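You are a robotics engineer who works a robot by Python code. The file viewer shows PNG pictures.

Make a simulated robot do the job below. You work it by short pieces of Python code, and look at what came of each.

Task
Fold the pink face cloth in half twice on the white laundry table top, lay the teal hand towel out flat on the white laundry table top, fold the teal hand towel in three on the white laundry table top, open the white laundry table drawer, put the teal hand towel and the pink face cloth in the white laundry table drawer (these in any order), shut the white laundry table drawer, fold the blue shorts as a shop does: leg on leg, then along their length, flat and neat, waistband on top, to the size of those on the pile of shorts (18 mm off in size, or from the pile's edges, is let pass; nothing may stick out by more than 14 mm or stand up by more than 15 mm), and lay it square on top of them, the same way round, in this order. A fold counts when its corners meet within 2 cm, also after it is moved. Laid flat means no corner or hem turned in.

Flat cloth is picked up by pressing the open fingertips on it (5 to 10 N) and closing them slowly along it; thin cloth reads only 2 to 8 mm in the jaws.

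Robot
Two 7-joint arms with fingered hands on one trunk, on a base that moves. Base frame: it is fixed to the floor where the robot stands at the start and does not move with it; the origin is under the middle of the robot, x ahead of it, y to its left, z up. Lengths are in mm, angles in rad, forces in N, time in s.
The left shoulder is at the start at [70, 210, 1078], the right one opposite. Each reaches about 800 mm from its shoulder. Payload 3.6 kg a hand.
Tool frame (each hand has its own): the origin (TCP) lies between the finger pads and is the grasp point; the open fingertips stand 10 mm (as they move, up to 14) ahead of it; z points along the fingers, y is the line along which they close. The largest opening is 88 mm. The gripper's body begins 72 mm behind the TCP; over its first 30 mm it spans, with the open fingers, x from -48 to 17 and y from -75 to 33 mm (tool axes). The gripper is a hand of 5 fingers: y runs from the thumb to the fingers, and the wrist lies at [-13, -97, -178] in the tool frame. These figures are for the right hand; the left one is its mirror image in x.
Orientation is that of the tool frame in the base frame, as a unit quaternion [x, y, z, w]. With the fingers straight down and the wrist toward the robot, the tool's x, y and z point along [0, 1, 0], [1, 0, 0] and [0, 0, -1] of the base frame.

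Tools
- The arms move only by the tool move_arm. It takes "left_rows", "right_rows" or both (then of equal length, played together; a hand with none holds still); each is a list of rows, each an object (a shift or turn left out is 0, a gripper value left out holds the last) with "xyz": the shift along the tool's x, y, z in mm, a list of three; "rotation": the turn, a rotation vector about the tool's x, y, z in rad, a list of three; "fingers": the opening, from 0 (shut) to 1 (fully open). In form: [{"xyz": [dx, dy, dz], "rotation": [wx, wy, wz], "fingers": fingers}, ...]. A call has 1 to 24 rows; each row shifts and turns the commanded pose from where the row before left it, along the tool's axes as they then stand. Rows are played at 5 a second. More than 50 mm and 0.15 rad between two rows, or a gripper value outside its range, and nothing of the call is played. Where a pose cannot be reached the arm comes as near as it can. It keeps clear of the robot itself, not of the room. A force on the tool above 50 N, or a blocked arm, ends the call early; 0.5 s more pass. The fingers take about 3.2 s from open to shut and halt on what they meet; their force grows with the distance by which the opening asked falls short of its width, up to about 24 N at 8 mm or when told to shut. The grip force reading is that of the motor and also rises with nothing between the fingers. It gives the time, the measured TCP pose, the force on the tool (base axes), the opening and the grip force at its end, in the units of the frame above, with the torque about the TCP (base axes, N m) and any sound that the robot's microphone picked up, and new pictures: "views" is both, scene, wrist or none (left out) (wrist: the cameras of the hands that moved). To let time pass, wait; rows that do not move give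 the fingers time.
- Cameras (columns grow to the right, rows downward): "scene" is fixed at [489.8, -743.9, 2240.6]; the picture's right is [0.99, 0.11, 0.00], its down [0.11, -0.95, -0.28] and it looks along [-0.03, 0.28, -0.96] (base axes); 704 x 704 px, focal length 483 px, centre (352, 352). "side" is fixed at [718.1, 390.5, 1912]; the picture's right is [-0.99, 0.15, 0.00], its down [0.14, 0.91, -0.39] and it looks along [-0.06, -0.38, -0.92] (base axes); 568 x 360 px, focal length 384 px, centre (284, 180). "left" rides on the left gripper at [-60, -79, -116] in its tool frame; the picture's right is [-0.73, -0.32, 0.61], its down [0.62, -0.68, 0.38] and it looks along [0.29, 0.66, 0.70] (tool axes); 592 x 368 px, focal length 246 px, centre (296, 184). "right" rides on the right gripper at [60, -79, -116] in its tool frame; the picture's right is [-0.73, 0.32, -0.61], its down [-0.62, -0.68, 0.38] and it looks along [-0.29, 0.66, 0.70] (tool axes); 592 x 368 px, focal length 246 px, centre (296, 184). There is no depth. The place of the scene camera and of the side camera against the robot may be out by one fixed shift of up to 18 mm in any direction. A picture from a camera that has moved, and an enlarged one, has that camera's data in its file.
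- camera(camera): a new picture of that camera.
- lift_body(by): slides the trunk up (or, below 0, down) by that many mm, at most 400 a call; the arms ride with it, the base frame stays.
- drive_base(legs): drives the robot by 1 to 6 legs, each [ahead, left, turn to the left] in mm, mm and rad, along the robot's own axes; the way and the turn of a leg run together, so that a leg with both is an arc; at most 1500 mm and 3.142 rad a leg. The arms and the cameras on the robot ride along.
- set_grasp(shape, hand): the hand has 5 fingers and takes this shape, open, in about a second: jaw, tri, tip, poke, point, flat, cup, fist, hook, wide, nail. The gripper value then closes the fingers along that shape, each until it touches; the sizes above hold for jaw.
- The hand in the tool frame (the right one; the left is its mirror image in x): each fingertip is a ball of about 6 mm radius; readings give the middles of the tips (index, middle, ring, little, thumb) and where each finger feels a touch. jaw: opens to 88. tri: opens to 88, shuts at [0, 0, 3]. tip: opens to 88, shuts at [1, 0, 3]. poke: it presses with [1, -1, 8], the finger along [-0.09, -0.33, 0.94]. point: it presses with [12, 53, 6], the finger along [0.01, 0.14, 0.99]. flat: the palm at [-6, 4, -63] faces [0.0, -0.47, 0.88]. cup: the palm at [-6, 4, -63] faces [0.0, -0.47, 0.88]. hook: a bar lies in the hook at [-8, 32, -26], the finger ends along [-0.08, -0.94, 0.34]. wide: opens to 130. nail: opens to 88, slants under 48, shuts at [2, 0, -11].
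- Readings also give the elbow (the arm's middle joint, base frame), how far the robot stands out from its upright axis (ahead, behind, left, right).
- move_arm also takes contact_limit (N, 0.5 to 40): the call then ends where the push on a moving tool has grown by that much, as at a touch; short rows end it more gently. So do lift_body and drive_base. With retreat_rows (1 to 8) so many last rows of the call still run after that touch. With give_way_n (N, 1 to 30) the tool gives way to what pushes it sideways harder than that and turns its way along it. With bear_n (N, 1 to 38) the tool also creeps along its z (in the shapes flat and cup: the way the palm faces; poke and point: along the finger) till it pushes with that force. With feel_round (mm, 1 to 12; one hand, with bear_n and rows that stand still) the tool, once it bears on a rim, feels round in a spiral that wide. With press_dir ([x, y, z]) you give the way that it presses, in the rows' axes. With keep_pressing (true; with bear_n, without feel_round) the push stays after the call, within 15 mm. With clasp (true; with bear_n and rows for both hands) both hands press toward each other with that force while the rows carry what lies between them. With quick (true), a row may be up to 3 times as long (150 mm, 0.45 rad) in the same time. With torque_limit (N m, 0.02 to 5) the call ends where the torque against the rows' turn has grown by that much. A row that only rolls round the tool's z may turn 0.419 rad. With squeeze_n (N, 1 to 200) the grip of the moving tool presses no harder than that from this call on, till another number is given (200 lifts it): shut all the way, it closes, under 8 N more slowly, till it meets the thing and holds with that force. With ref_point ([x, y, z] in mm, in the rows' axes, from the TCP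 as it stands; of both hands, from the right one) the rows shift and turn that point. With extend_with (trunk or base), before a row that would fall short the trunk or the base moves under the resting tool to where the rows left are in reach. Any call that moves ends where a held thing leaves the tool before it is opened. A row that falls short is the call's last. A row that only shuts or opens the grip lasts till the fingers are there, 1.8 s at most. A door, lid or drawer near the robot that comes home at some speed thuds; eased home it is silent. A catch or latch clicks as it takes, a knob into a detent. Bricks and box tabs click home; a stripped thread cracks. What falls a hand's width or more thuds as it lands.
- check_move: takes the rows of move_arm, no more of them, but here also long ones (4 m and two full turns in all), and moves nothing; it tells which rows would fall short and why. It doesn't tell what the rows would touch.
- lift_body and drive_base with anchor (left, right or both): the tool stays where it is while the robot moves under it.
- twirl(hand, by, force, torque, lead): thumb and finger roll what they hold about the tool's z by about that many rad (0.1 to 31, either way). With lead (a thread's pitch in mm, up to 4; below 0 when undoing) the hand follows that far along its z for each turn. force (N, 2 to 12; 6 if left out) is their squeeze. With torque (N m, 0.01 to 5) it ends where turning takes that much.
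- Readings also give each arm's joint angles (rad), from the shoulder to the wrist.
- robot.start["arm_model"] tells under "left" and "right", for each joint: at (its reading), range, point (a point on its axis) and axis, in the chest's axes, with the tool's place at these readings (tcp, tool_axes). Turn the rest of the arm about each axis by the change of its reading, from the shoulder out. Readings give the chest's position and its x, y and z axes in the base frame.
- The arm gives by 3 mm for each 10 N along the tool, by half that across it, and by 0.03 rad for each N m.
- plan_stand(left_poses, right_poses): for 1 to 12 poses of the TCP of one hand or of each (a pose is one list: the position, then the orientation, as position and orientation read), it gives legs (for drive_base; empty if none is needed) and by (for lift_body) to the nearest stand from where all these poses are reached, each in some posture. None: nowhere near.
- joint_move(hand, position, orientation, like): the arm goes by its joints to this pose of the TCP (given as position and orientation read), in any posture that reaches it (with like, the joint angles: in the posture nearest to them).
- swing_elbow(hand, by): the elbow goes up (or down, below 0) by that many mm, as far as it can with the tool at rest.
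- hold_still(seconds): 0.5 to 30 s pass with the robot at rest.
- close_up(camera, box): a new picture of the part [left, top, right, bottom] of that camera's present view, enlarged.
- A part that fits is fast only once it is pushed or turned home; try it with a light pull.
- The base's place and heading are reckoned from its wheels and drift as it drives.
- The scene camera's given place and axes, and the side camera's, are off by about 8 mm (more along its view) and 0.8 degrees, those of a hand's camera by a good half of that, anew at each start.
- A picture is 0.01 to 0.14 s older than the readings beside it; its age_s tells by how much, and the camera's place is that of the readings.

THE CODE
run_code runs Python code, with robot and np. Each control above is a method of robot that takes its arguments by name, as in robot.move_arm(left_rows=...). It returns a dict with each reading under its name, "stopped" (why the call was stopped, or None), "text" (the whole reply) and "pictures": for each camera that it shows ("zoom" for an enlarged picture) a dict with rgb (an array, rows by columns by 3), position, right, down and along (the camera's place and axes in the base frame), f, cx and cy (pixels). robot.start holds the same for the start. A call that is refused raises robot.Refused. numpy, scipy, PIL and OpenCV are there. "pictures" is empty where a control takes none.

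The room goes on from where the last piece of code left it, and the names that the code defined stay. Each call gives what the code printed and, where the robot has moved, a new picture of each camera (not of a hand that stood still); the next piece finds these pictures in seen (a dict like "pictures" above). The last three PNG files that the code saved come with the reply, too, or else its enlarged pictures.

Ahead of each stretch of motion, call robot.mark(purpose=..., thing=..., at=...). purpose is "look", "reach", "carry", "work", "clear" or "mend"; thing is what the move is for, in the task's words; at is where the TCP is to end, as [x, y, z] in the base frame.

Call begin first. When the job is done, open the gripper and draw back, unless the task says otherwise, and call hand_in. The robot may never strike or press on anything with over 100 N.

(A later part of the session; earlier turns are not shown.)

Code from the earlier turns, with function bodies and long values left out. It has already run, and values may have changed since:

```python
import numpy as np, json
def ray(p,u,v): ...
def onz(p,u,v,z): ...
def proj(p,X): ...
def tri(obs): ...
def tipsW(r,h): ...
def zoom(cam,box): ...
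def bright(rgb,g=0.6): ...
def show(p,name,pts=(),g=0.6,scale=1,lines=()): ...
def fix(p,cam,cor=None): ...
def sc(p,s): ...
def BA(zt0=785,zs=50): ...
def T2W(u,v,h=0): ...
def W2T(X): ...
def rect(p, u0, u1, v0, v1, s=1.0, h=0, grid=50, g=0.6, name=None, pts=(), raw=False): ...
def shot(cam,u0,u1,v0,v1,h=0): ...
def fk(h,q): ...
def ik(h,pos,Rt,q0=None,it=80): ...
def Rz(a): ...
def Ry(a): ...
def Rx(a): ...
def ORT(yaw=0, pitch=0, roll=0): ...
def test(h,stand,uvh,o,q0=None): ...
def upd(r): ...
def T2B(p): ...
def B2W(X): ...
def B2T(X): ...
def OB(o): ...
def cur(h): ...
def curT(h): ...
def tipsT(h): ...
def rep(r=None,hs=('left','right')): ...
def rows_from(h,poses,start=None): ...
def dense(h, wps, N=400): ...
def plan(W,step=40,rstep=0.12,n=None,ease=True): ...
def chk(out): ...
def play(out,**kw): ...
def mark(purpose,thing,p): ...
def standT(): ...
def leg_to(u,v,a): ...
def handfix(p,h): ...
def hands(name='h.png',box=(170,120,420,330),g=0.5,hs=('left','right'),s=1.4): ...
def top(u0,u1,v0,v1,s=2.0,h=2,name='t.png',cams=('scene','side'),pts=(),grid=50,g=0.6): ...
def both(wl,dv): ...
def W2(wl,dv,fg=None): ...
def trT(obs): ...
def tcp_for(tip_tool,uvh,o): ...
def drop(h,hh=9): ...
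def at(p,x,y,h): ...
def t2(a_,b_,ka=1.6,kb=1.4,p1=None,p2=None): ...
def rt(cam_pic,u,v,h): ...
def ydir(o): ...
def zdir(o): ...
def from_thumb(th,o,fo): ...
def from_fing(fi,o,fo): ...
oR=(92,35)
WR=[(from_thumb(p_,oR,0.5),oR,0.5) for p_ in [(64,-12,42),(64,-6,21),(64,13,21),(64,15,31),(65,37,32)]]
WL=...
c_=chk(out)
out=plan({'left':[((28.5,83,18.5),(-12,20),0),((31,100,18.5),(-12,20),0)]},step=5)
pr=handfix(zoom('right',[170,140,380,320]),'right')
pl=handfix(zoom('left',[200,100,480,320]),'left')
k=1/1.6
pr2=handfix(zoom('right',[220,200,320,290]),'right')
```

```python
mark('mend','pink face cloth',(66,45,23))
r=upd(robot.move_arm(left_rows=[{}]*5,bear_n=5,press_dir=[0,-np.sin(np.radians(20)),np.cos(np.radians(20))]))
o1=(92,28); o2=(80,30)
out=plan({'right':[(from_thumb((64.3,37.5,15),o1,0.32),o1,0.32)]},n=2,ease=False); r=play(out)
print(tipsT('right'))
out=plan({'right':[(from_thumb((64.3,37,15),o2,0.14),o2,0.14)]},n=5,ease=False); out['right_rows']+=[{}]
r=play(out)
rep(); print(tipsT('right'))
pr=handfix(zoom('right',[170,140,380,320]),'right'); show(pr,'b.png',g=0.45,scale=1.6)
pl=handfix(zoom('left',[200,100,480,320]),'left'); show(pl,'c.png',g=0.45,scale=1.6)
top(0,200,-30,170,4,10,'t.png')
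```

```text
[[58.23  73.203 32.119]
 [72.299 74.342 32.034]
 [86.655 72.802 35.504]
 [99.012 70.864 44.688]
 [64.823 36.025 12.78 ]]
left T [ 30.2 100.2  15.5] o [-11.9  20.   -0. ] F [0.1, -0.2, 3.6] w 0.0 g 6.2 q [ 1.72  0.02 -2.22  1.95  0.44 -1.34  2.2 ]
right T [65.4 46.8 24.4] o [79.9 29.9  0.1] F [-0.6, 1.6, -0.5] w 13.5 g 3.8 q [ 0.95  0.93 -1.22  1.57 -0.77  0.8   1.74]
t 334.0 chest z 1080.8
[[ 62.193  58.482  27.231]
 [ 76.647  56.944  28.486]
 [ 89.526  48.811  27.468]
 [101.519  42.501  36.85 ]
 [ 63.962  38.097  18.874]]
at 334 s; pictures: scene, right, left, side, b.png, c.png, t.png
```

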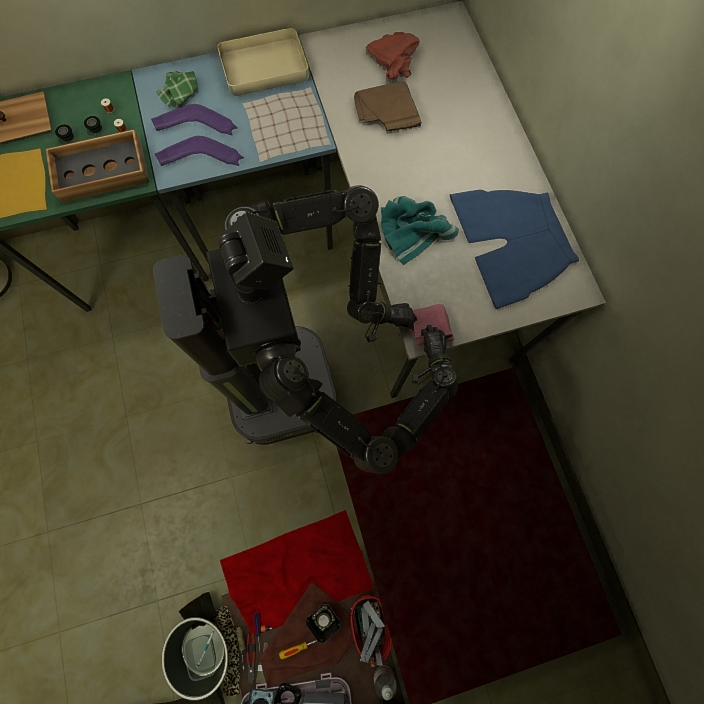

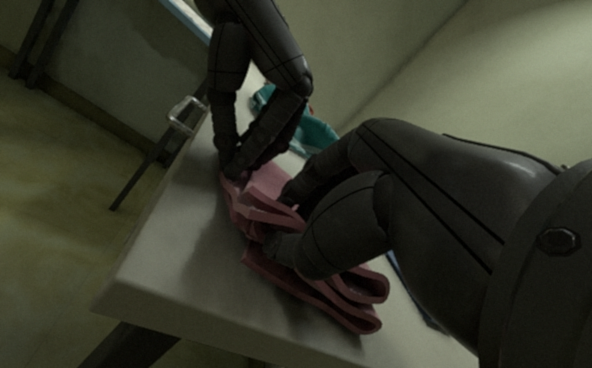

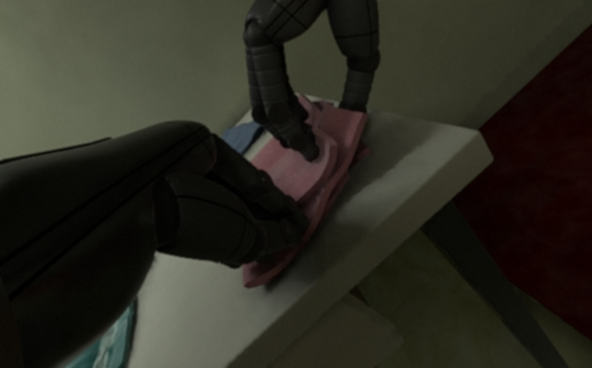

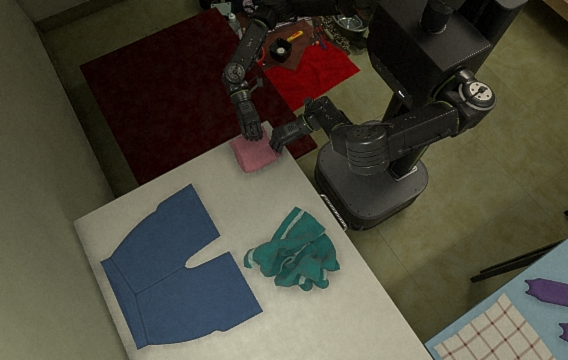

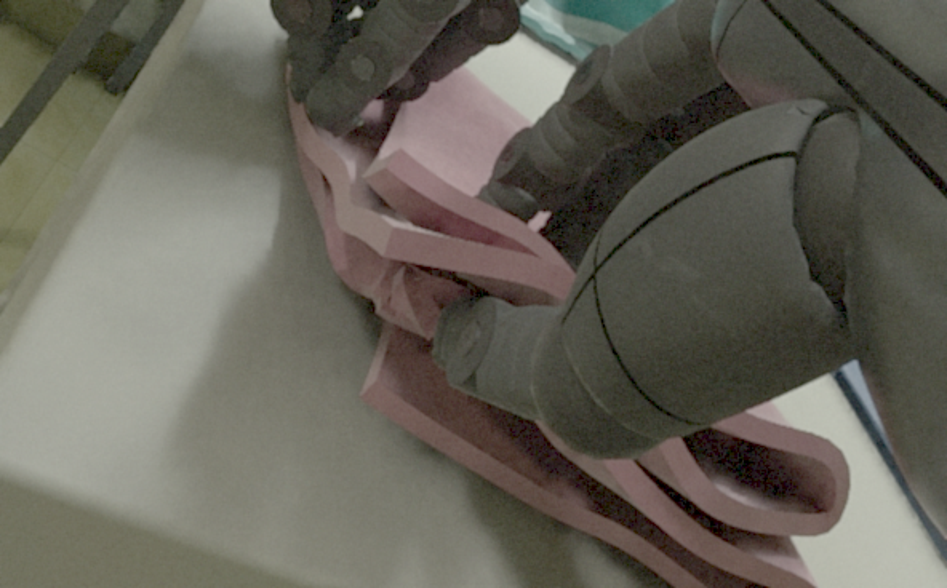

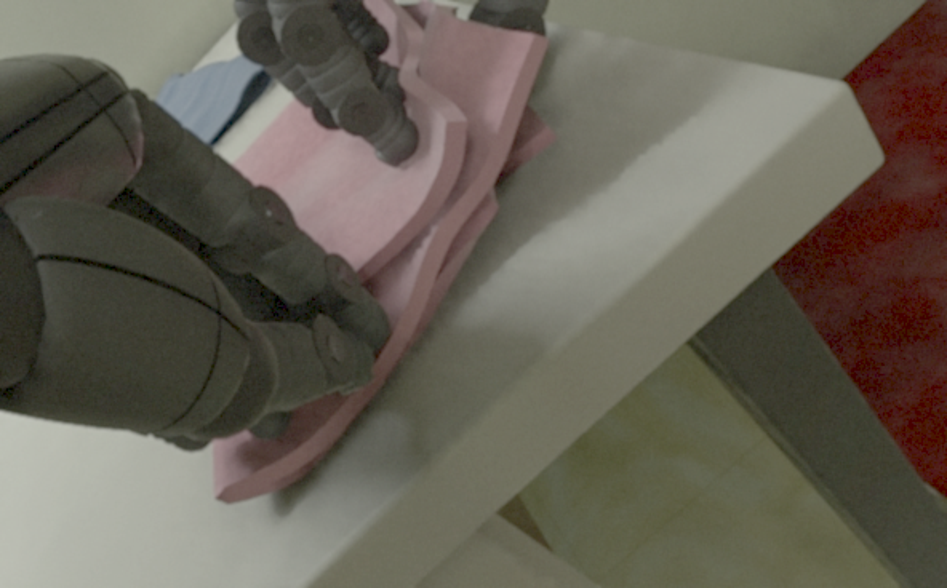

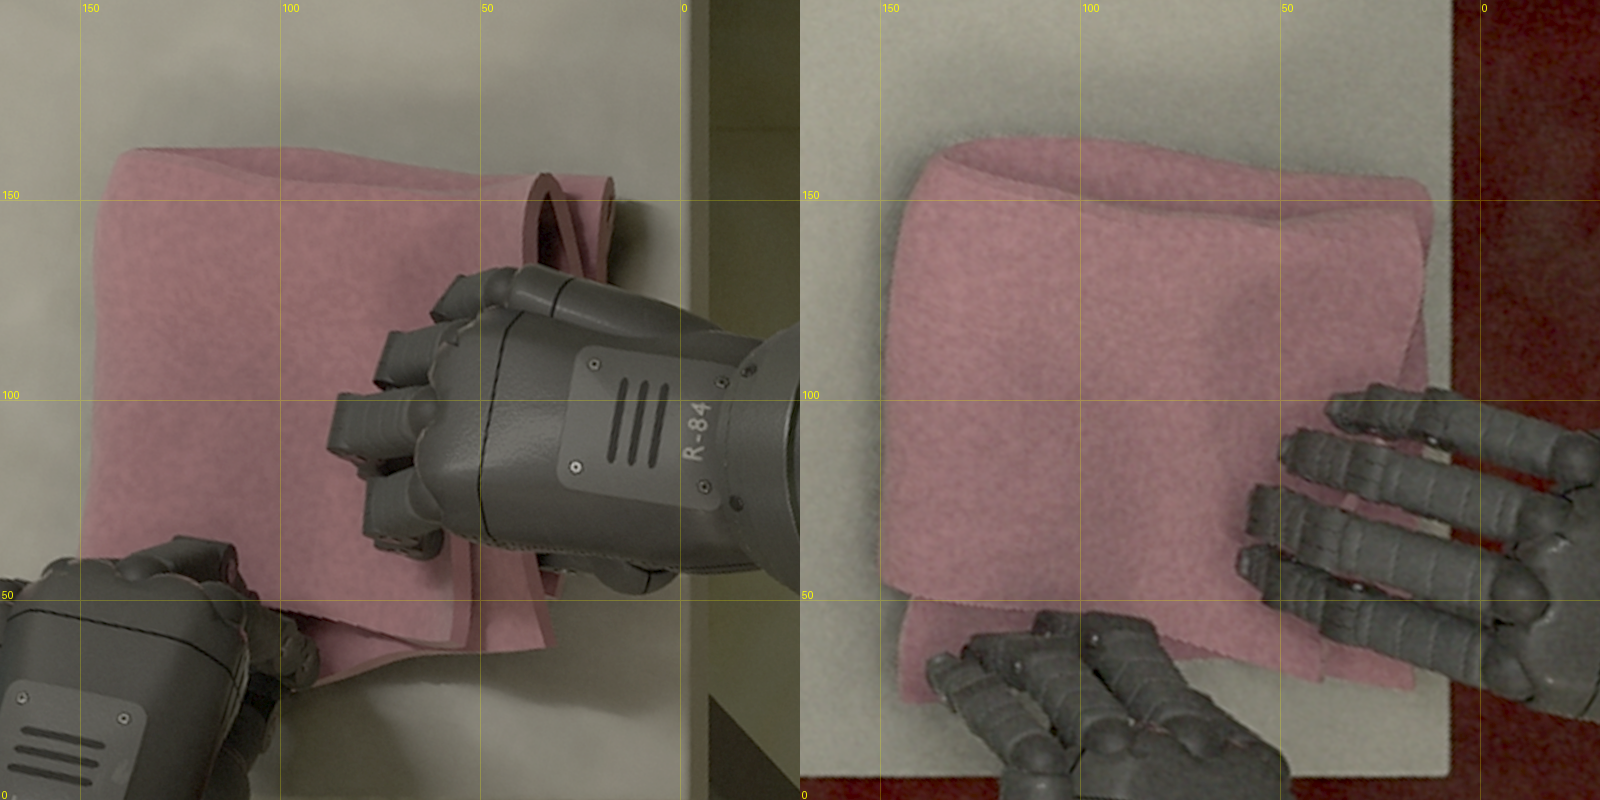

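```python
mark('clear','pink face cloth',(55,-25,60))
o3=(82,33)
out=plan({'right':[(from_thumb((63,34,18),o3,0.36),o3,0.36)]},n=4,ease=False); r=play(out)
out=plan({'right':[(from_thumb((60,10,17),o3,0.45),o3,0.45),(from_thumb((58,-12,22),o3,0.45),o3,0.45),(from_thumb((56,-40,45),o3,0.3),o3,0.3)]},step=12); r=play(out)
out=plan({'left':[((28,100,40),(-12,20),0),((5,105,62),(-15,20),0)]},step=14); r=play(out)
rep()
pr=handfix(zoom('right',[170,140,380,320]),'right'); show(pr,'b.png',g=0.45,scale=1.6)
pl=handfix(zoom('left',[200,100,480,320]),'left'); show(pl,'c.png',g=0.45,scale=1.6)
top(0,200,-30,170,4,10,'t.png')
```

```text
left T [  5.6 104.5  61. ] o [-15.4  19.8   0.1] F [0.2, 1.3, 0.6] w 0.0 g 2.7 q [ 1.83  0.08 -2.15  2.12  0.51 -1.37  2.17]
right T [ 58.6 -24.3  57.9] o [82.  33.1  0.4] F [-0.3, 0.9, -1.1] w 26.4 g 0.0 q [ 0.93  1.04 -1.12  1.5  -0.62  1.04  1.62]
t 339.3 chest z 1080.0
at 340 s; pictures: scene, right, left, side, b.png, c.png, t.png
```

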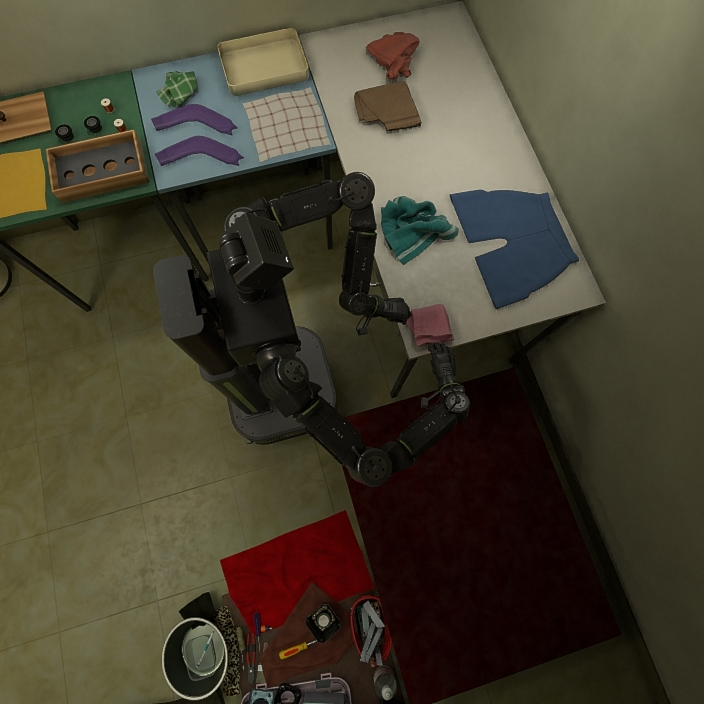

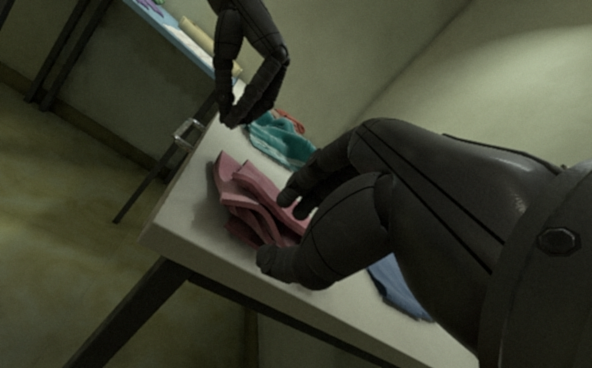

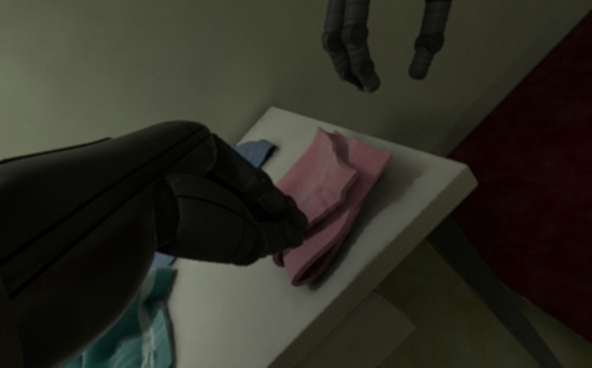

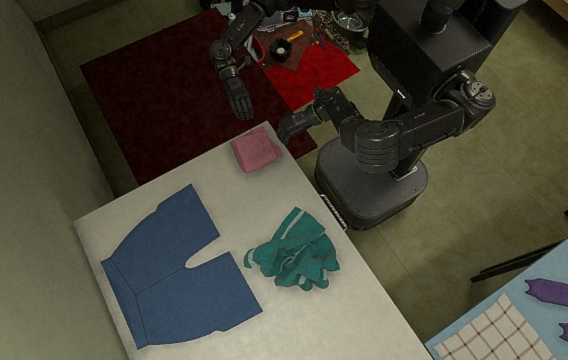

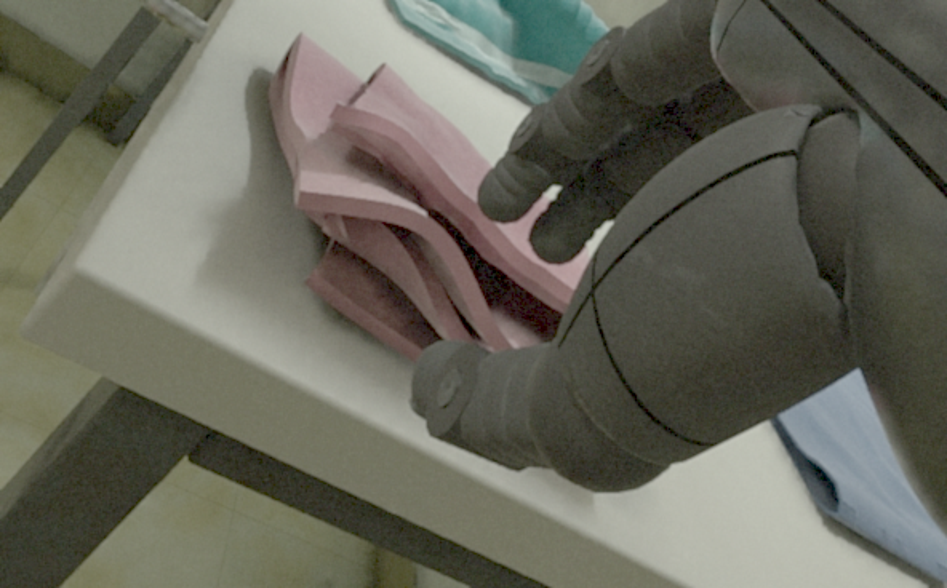

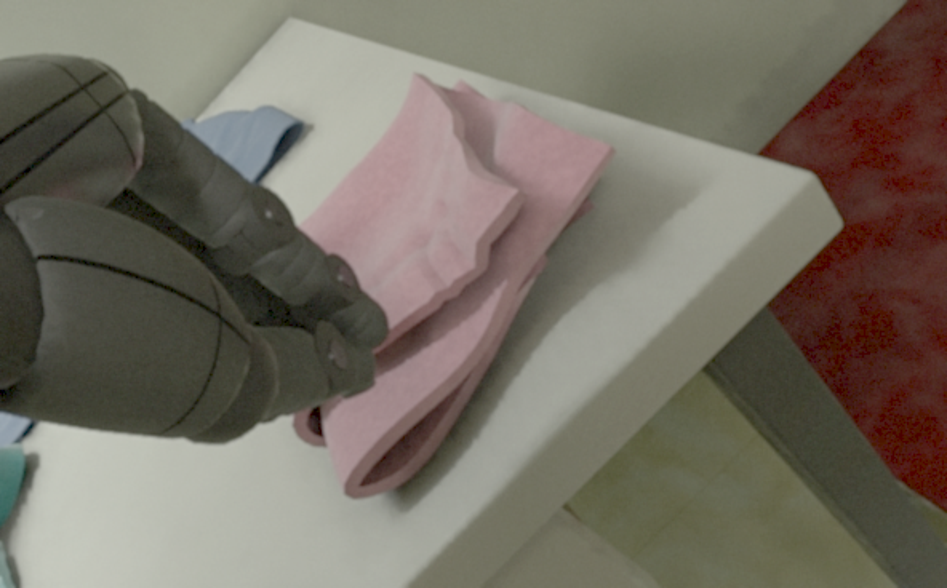

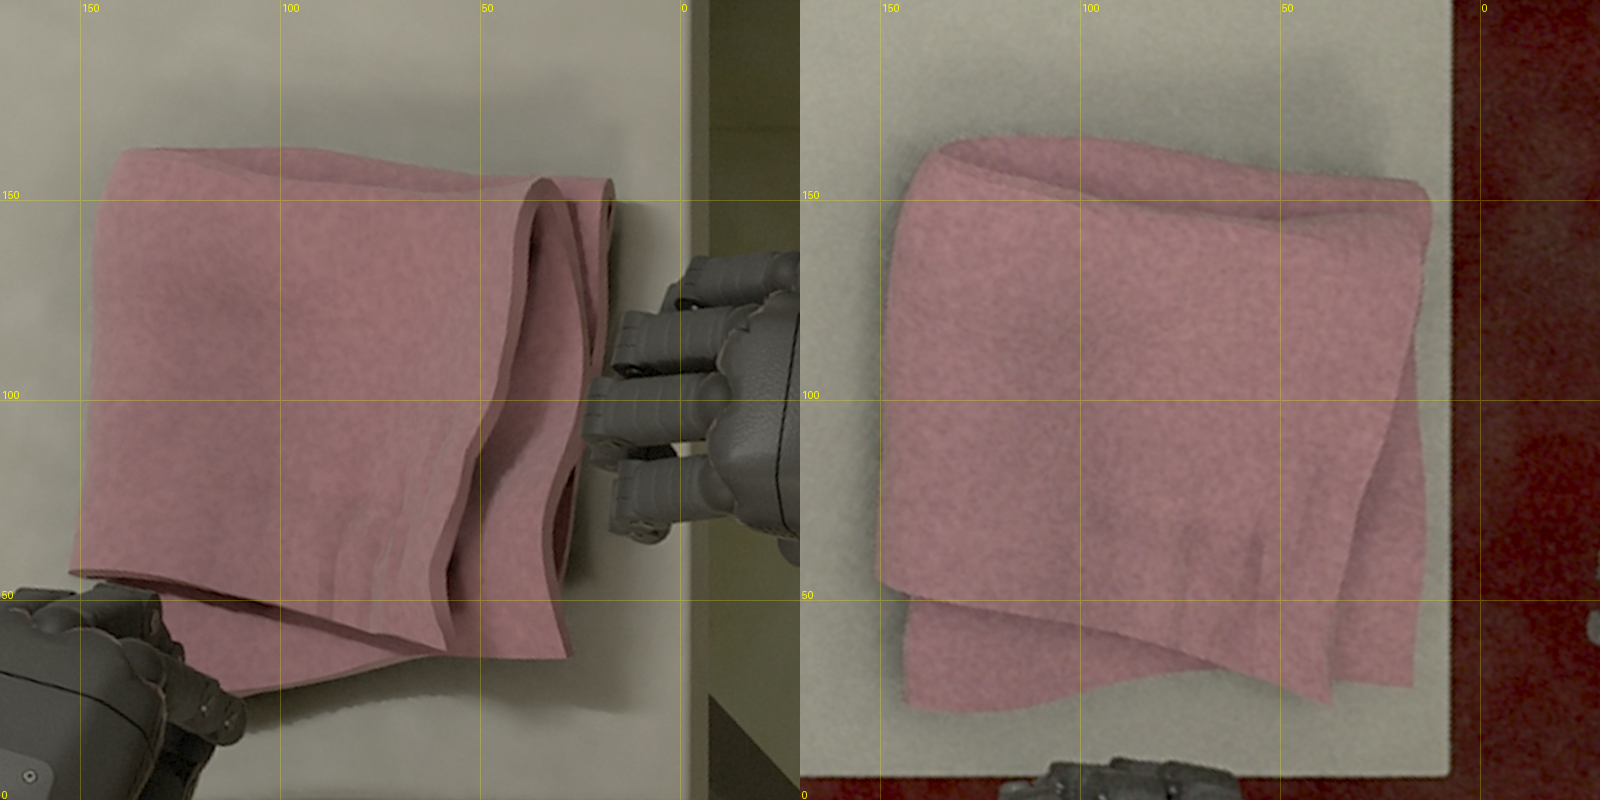

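```python
for nm,a_,b_ in [('TL',(298,198),(611,151)),('BL',(334,113),(521,195)),('BR',(308,283),(590,208))]:
    print(nm,trT([(pr,a_[0]*k,a_[1]*k),(pl,b_[0]*k,b_[1]*k)]))
ps=shot('scene',20,180,0,190,25); pd=shot('side',20,180,-10,190,25)
for nm,a_,b_ in [('BLedge u60',(62,62),(47,35)),('BLedge u90',(96,48),(85,25)),('FL',(155,34),(146,18)),('M',(57,153),(55,151))]:
    print(nm,trT([(ps,*rt(ps,*a_,10)),(pd,*rt(pd,*b_,10))]))
pr2=handfix(zoom('right',[205,165,295,245]),'right'); show(pr2,'a.png',g=0.4,scale=1.6)
```

```text
TL (array([33.3, 25. , 25. ]), [1.0, 1.0])
BL (array([32.3, 50.5, 36.9]), [0.9, 0.9])
BR (array([52.4, 34.2,  1.1]), [0.9, 0.9])
BLedge u60 (array([54.3, 52.8, 42.8]), [0.8, 0.8])
BLedge u90 (array([89.5, 40.4, 37.1]), [1.3, 1.3])
FL (array([148.8,  28.9,  29.9]), [0.2, 0.2])
M (array([ 55.9, 152.2,  13.1]), [0.3, 0.3])
at 341 s; pictures: a.png
```

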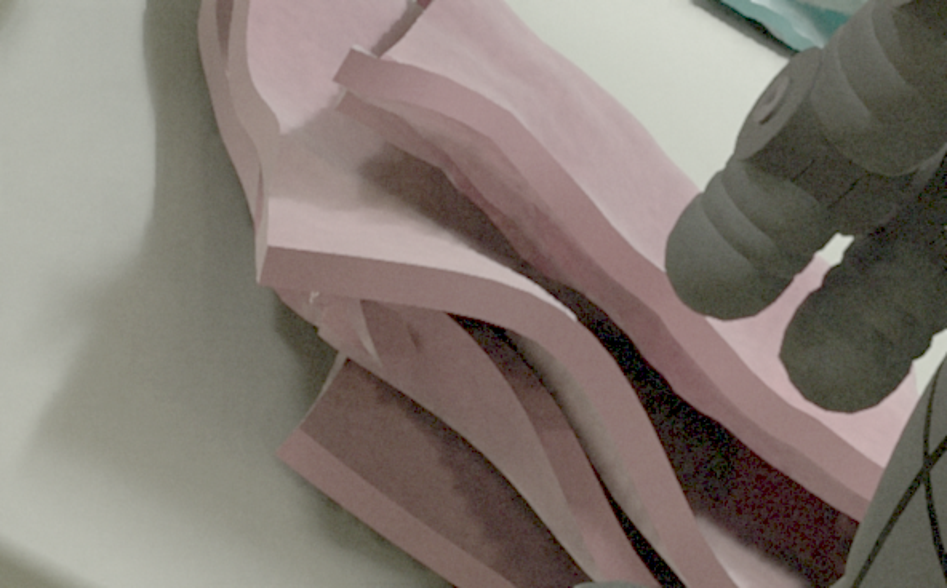

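```python
mark('mend','pink face cloth',(50,65,37))
o4=(84,33)
WR=[((52,20,72),o4,0.2),((50,48,56),o4,0.2),((50,64,39),o4,0.2)]
WL=[((22,111,50),(-12,20),0),((31,114,32),(-12,20),0),((31,114,19),(-12,20),0)]
out=plan({'right':WR,'left':WL},step=14)
c_=chk(out)
if 'every row is in reach' in c_['text']:
    r=play(out)
    r=upd(robot.move_arm(left_rows=[{}]*6,bear_n=10,press_dir=[0,-np.sin(np.radians(20)),np.cos(np.radians(20))]))
    rep(); print(tipsT('right'),tipsT('left'))
    pr=handfix(zoom('right',[170,140,380,320]),'right'); show(pr,'b.png',g=0.45,scale=1.6)
    pl=handfix(zoom('left',[200,60,480,300]),'left'); show(pl,'c.png',g=0.45,scale=1.6)
```

```text
10 rows: every row is in reach
left fingertips at the last pose, as now bent (base frame): [[659.0, -200.0, 796.0], [656.0, -185.0, 797.0], [651.0, -172.0, 800.0], [647.0, -159.0, 810.0], [651.0, -194.0, 796.0]]
right fingertips at the last pose, as now bent (base frame): [[680.0, -218.0, 826.0], [694.0, -214.0, 827.0], [708.0, -212.0, 830.0], [721.0, -211.0, 840.0], [695.0, -249.0, 807.0]]
left T [ 31.3 114.2  14.5] o [-11.9  20.1   0.3] F [-0.2, 0.7, 7.3] w 0.0 g 6.0 q [ 1.72  0.06 -2.23  1.98  0.42 -1.35  2.2 ]
right T [49.5 64.  39.5] o [83.8 33.   0. ] F [-0.1, 0.7, -0.4] w 15.3 g 0.1 q [ 0.92  0.92 -1.19  1.61 -0.73  0.84  1.7 ]
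t 345.3 chest z 1083.0
[[46.479 78.579 44.654]
 [60.365 77.7   43.866]
 [74.017 75.577 48.696]
 [87.08  68.965 57.742]
 [48.001 52.858 28.875]] [[ 34.563 108.056  11.72 ]
 [ 36.095 123.26   12.381]
 [ 34.055 137.366  13.542]
 [ 34.706 150.458  23.829]
 [ 31.049 116.959  11.863]]
at 345 s; pictures: scene, right, left, side, b.png, c.png
```

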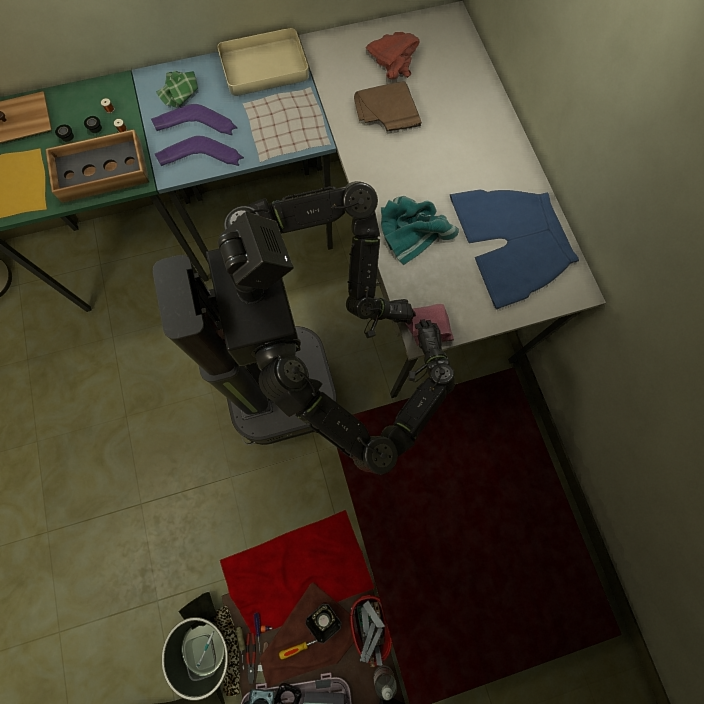

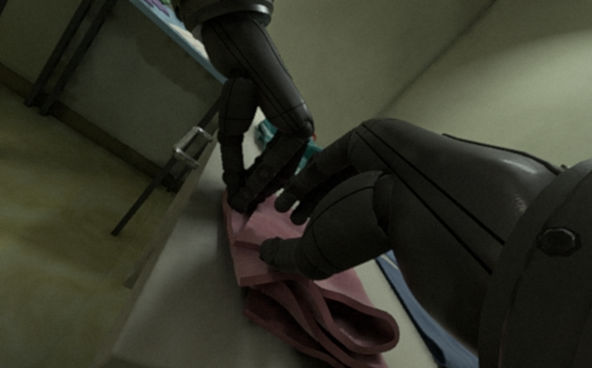

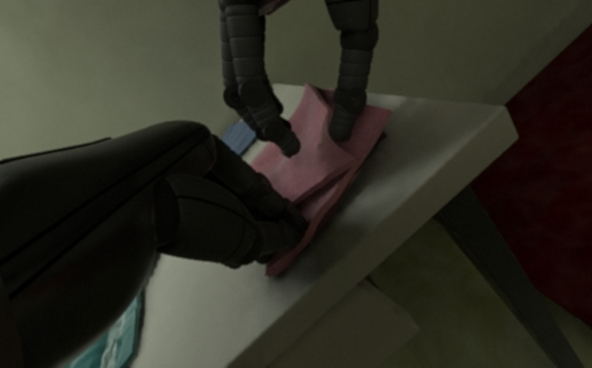

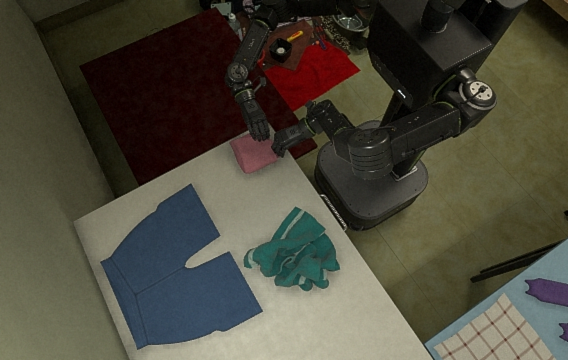

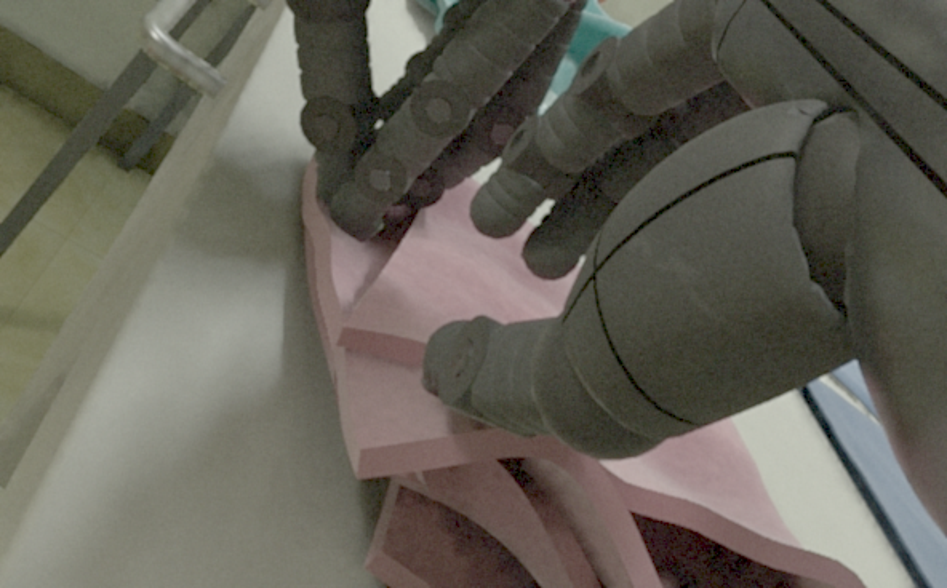

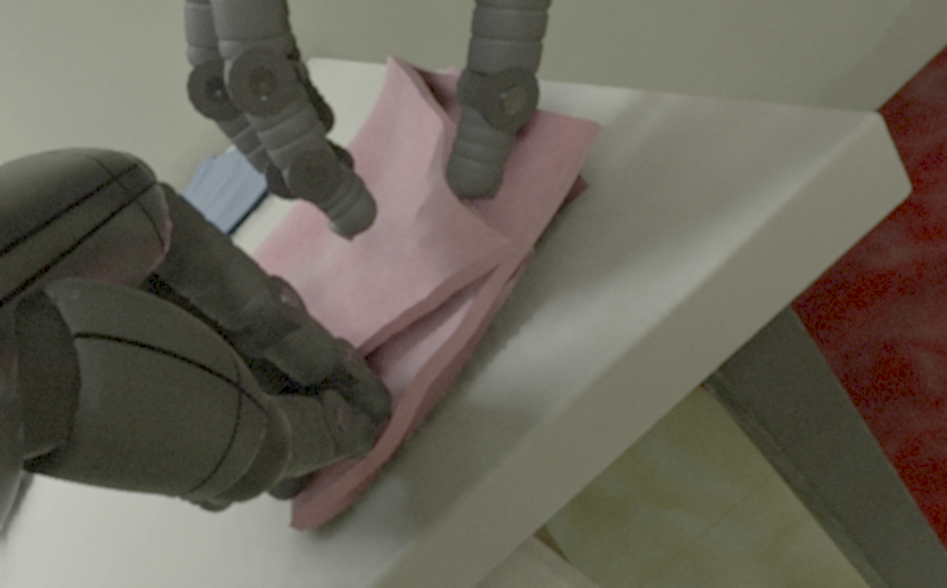

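```python
mark('mend','pink face cloth',(54,52,24))
o5=(84,20)
out=plan({'right':[((49,62,47),(84,28),0.1),((45,70,42),o5,0.0),((44,72,27),o5,0.0)]},step=7,rstep=.08)
r=play(out,squeeze_n=4)
r=upd(robot.move_arm(right_rows=[{}]*6,bear_n=2.5,press_dir=[0,-np.sin(np.radians(20)),np.cos(np.radians(20))]))
rep(); print(tipsT('right'))
pl=handfix(zoom('left',[200,60,480,300]),'left'); show(pl,'a.png',g=0.45,scale=1.6)
p_,_=curT('right')
out=plan({'right':[((p_[0]+9,p_[1]-19,p_[2]+0.5),o5,0.0)]},step=4)
r=play(out)
rep(); print(tipsT('right'))
pr=handfix(zoom('right',[170,140,380,320]),'right'); show(pr,'b.png',g=0.45,scale=1.6)
pl=handfix(zoom('left',[200,60,480,300]),'left'); show(pl,'c.png',g=0.45,scale=1.6)
```

```text
left T [ 31.  114.4  14.3] o [-11.9  20.1   0.3] F [-0.3, 0.3, 7.2] w 0.0 g 6.6 q [ 1.71  0.06 -2.23  1.98  0.42 -1.35  2.2 ]
right T [44.3 71.9 26.7] o [84.4 20.3 -0. ] F [-0.8, 0.1, 1.7] w 0.0 g 4.2 q [ 1.09  0.9  -1.35  1.68 -0.99  0.8   1.98]
t 348.6 chest z 1083.0
[[39.497 76.403 23.693]
 [54.576 73.4   23.779]
 [67.453 68.436 26.263]
 [79.907 65.36  35.607]
 [45.581 69.77  22.649]]
left T [ 30.9 114.2  14.4] o [-11.9  20.1   0.2] F [0.1, -0.4, 7.2] w 0.0 g 6.2 q [ 1.71  0.06 -2.23  1.98  0.42 -1.35  2.2 ]
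right T [52.8 53.7 27.4] o [83.8 19.9  0. ] F [-2.2, 1.8, 0.9] w 0.0 g 4.2 q [ 1.09  0.92 -1.34  1.64 -0.96  0.84  1.94]
t 350.5 chest z 1083.0
[[48.056 58.22  24.371]
 [63.103 55.059 24.455]
 [76.204 50.642 25.927]
 [88.365 46.83  36.3  ]
 [54.068 51.516 23.362]]
at 351 s; pictures: scene, right, side, a.png, b.png, c.png
```

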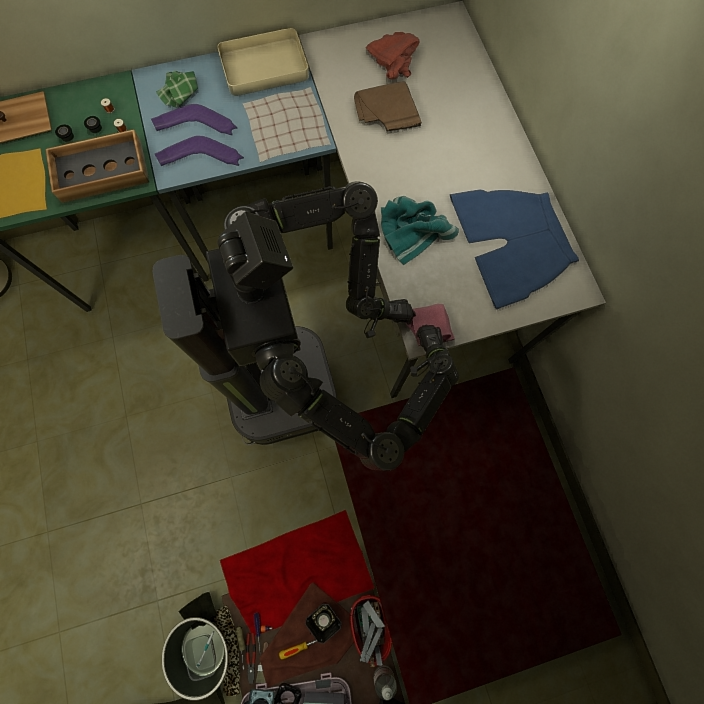

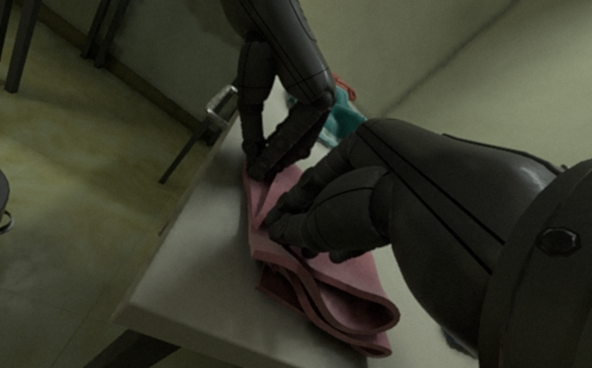

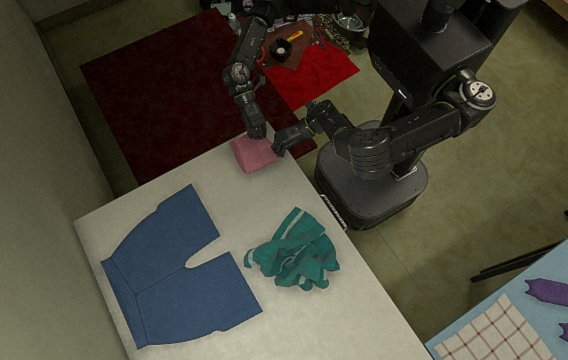

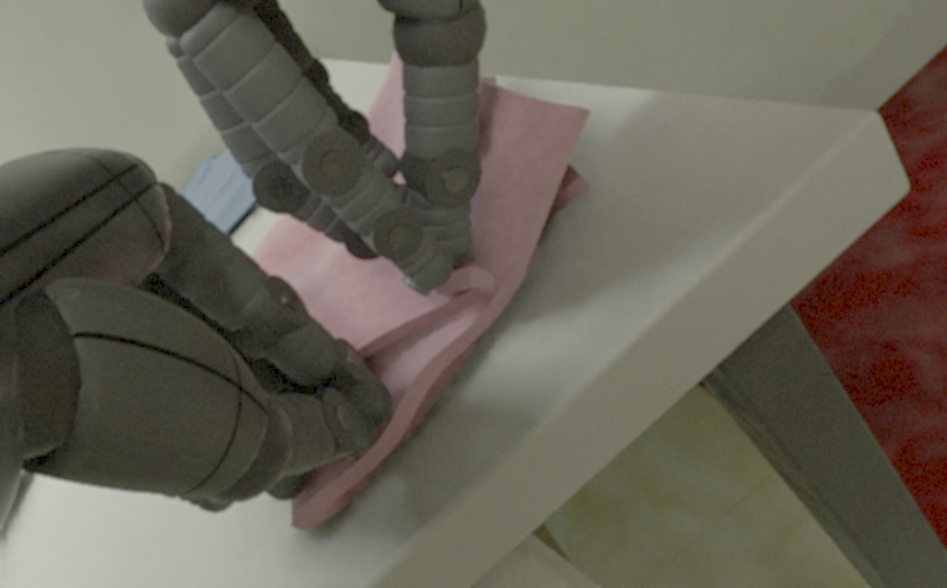

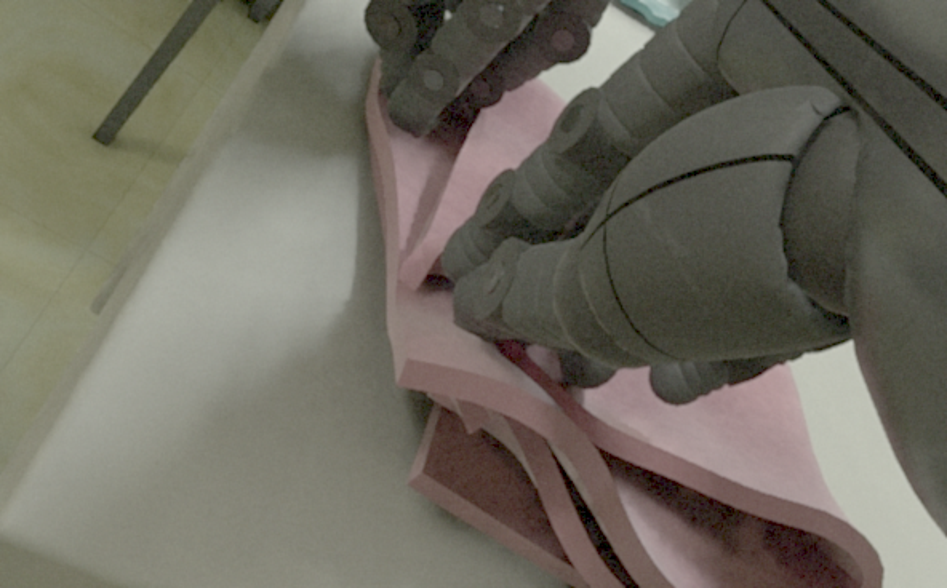

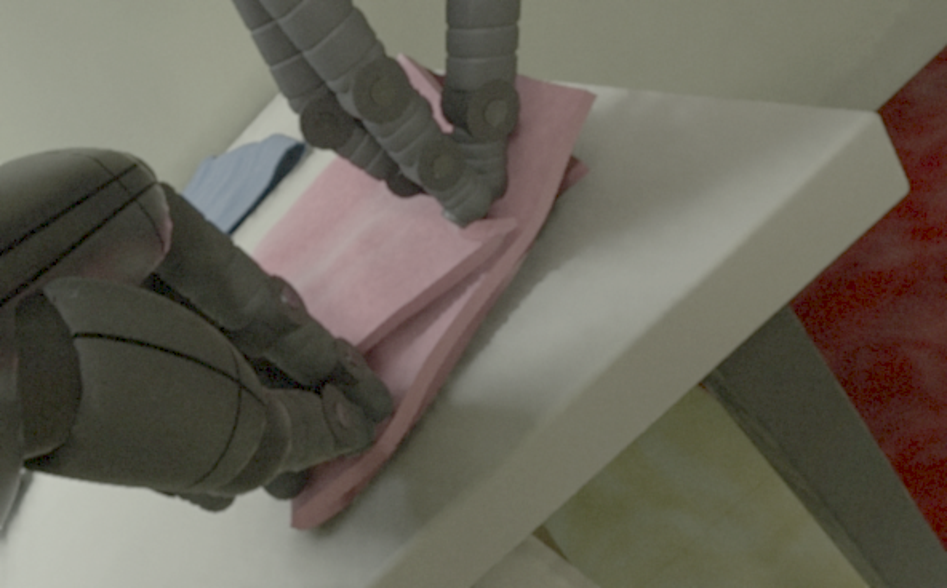

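```python
mark('clear','pink face cloth',(52,10,70))
out=plan({'right':[((53,53,50),o5,0.0),((52,5,70),(84,30),0.2)]},step=12)
r=play(out)
rep()
pr=handfix(zoom('right',[190,150,350,300]),'right'); show(pr,'b.png',g=0.45,scale=1.6)
pl=handfix(zoom('left',[260,80,420,220]),'left'); show(pl,'c.png',g=0.45,scale=1.6)
top(0,200,-30,170,4,10,'t.png')
```

```text
left T [ 30.9 114.2  14.3] o [-11.9  20.1   0.3] F [-0.7, 0.3, 7.3] w 0.0 g 5.8 q [ 1.71  0.06 -2.23  1.98  0.42 -1.35  2.2 ]
right T [52.   4.  69.9] o [84.1 29.9 -0.3] F [0.2, 0.3, -0.5] w 15.3 g 0.1 q [ 1.    1.04 -1.18  1.59 -0.7   0.97  1.72]
t 352.7 chest z 1082.9
at 353 s; pictures: scene, right, side, b.png, c.png, t.png
```

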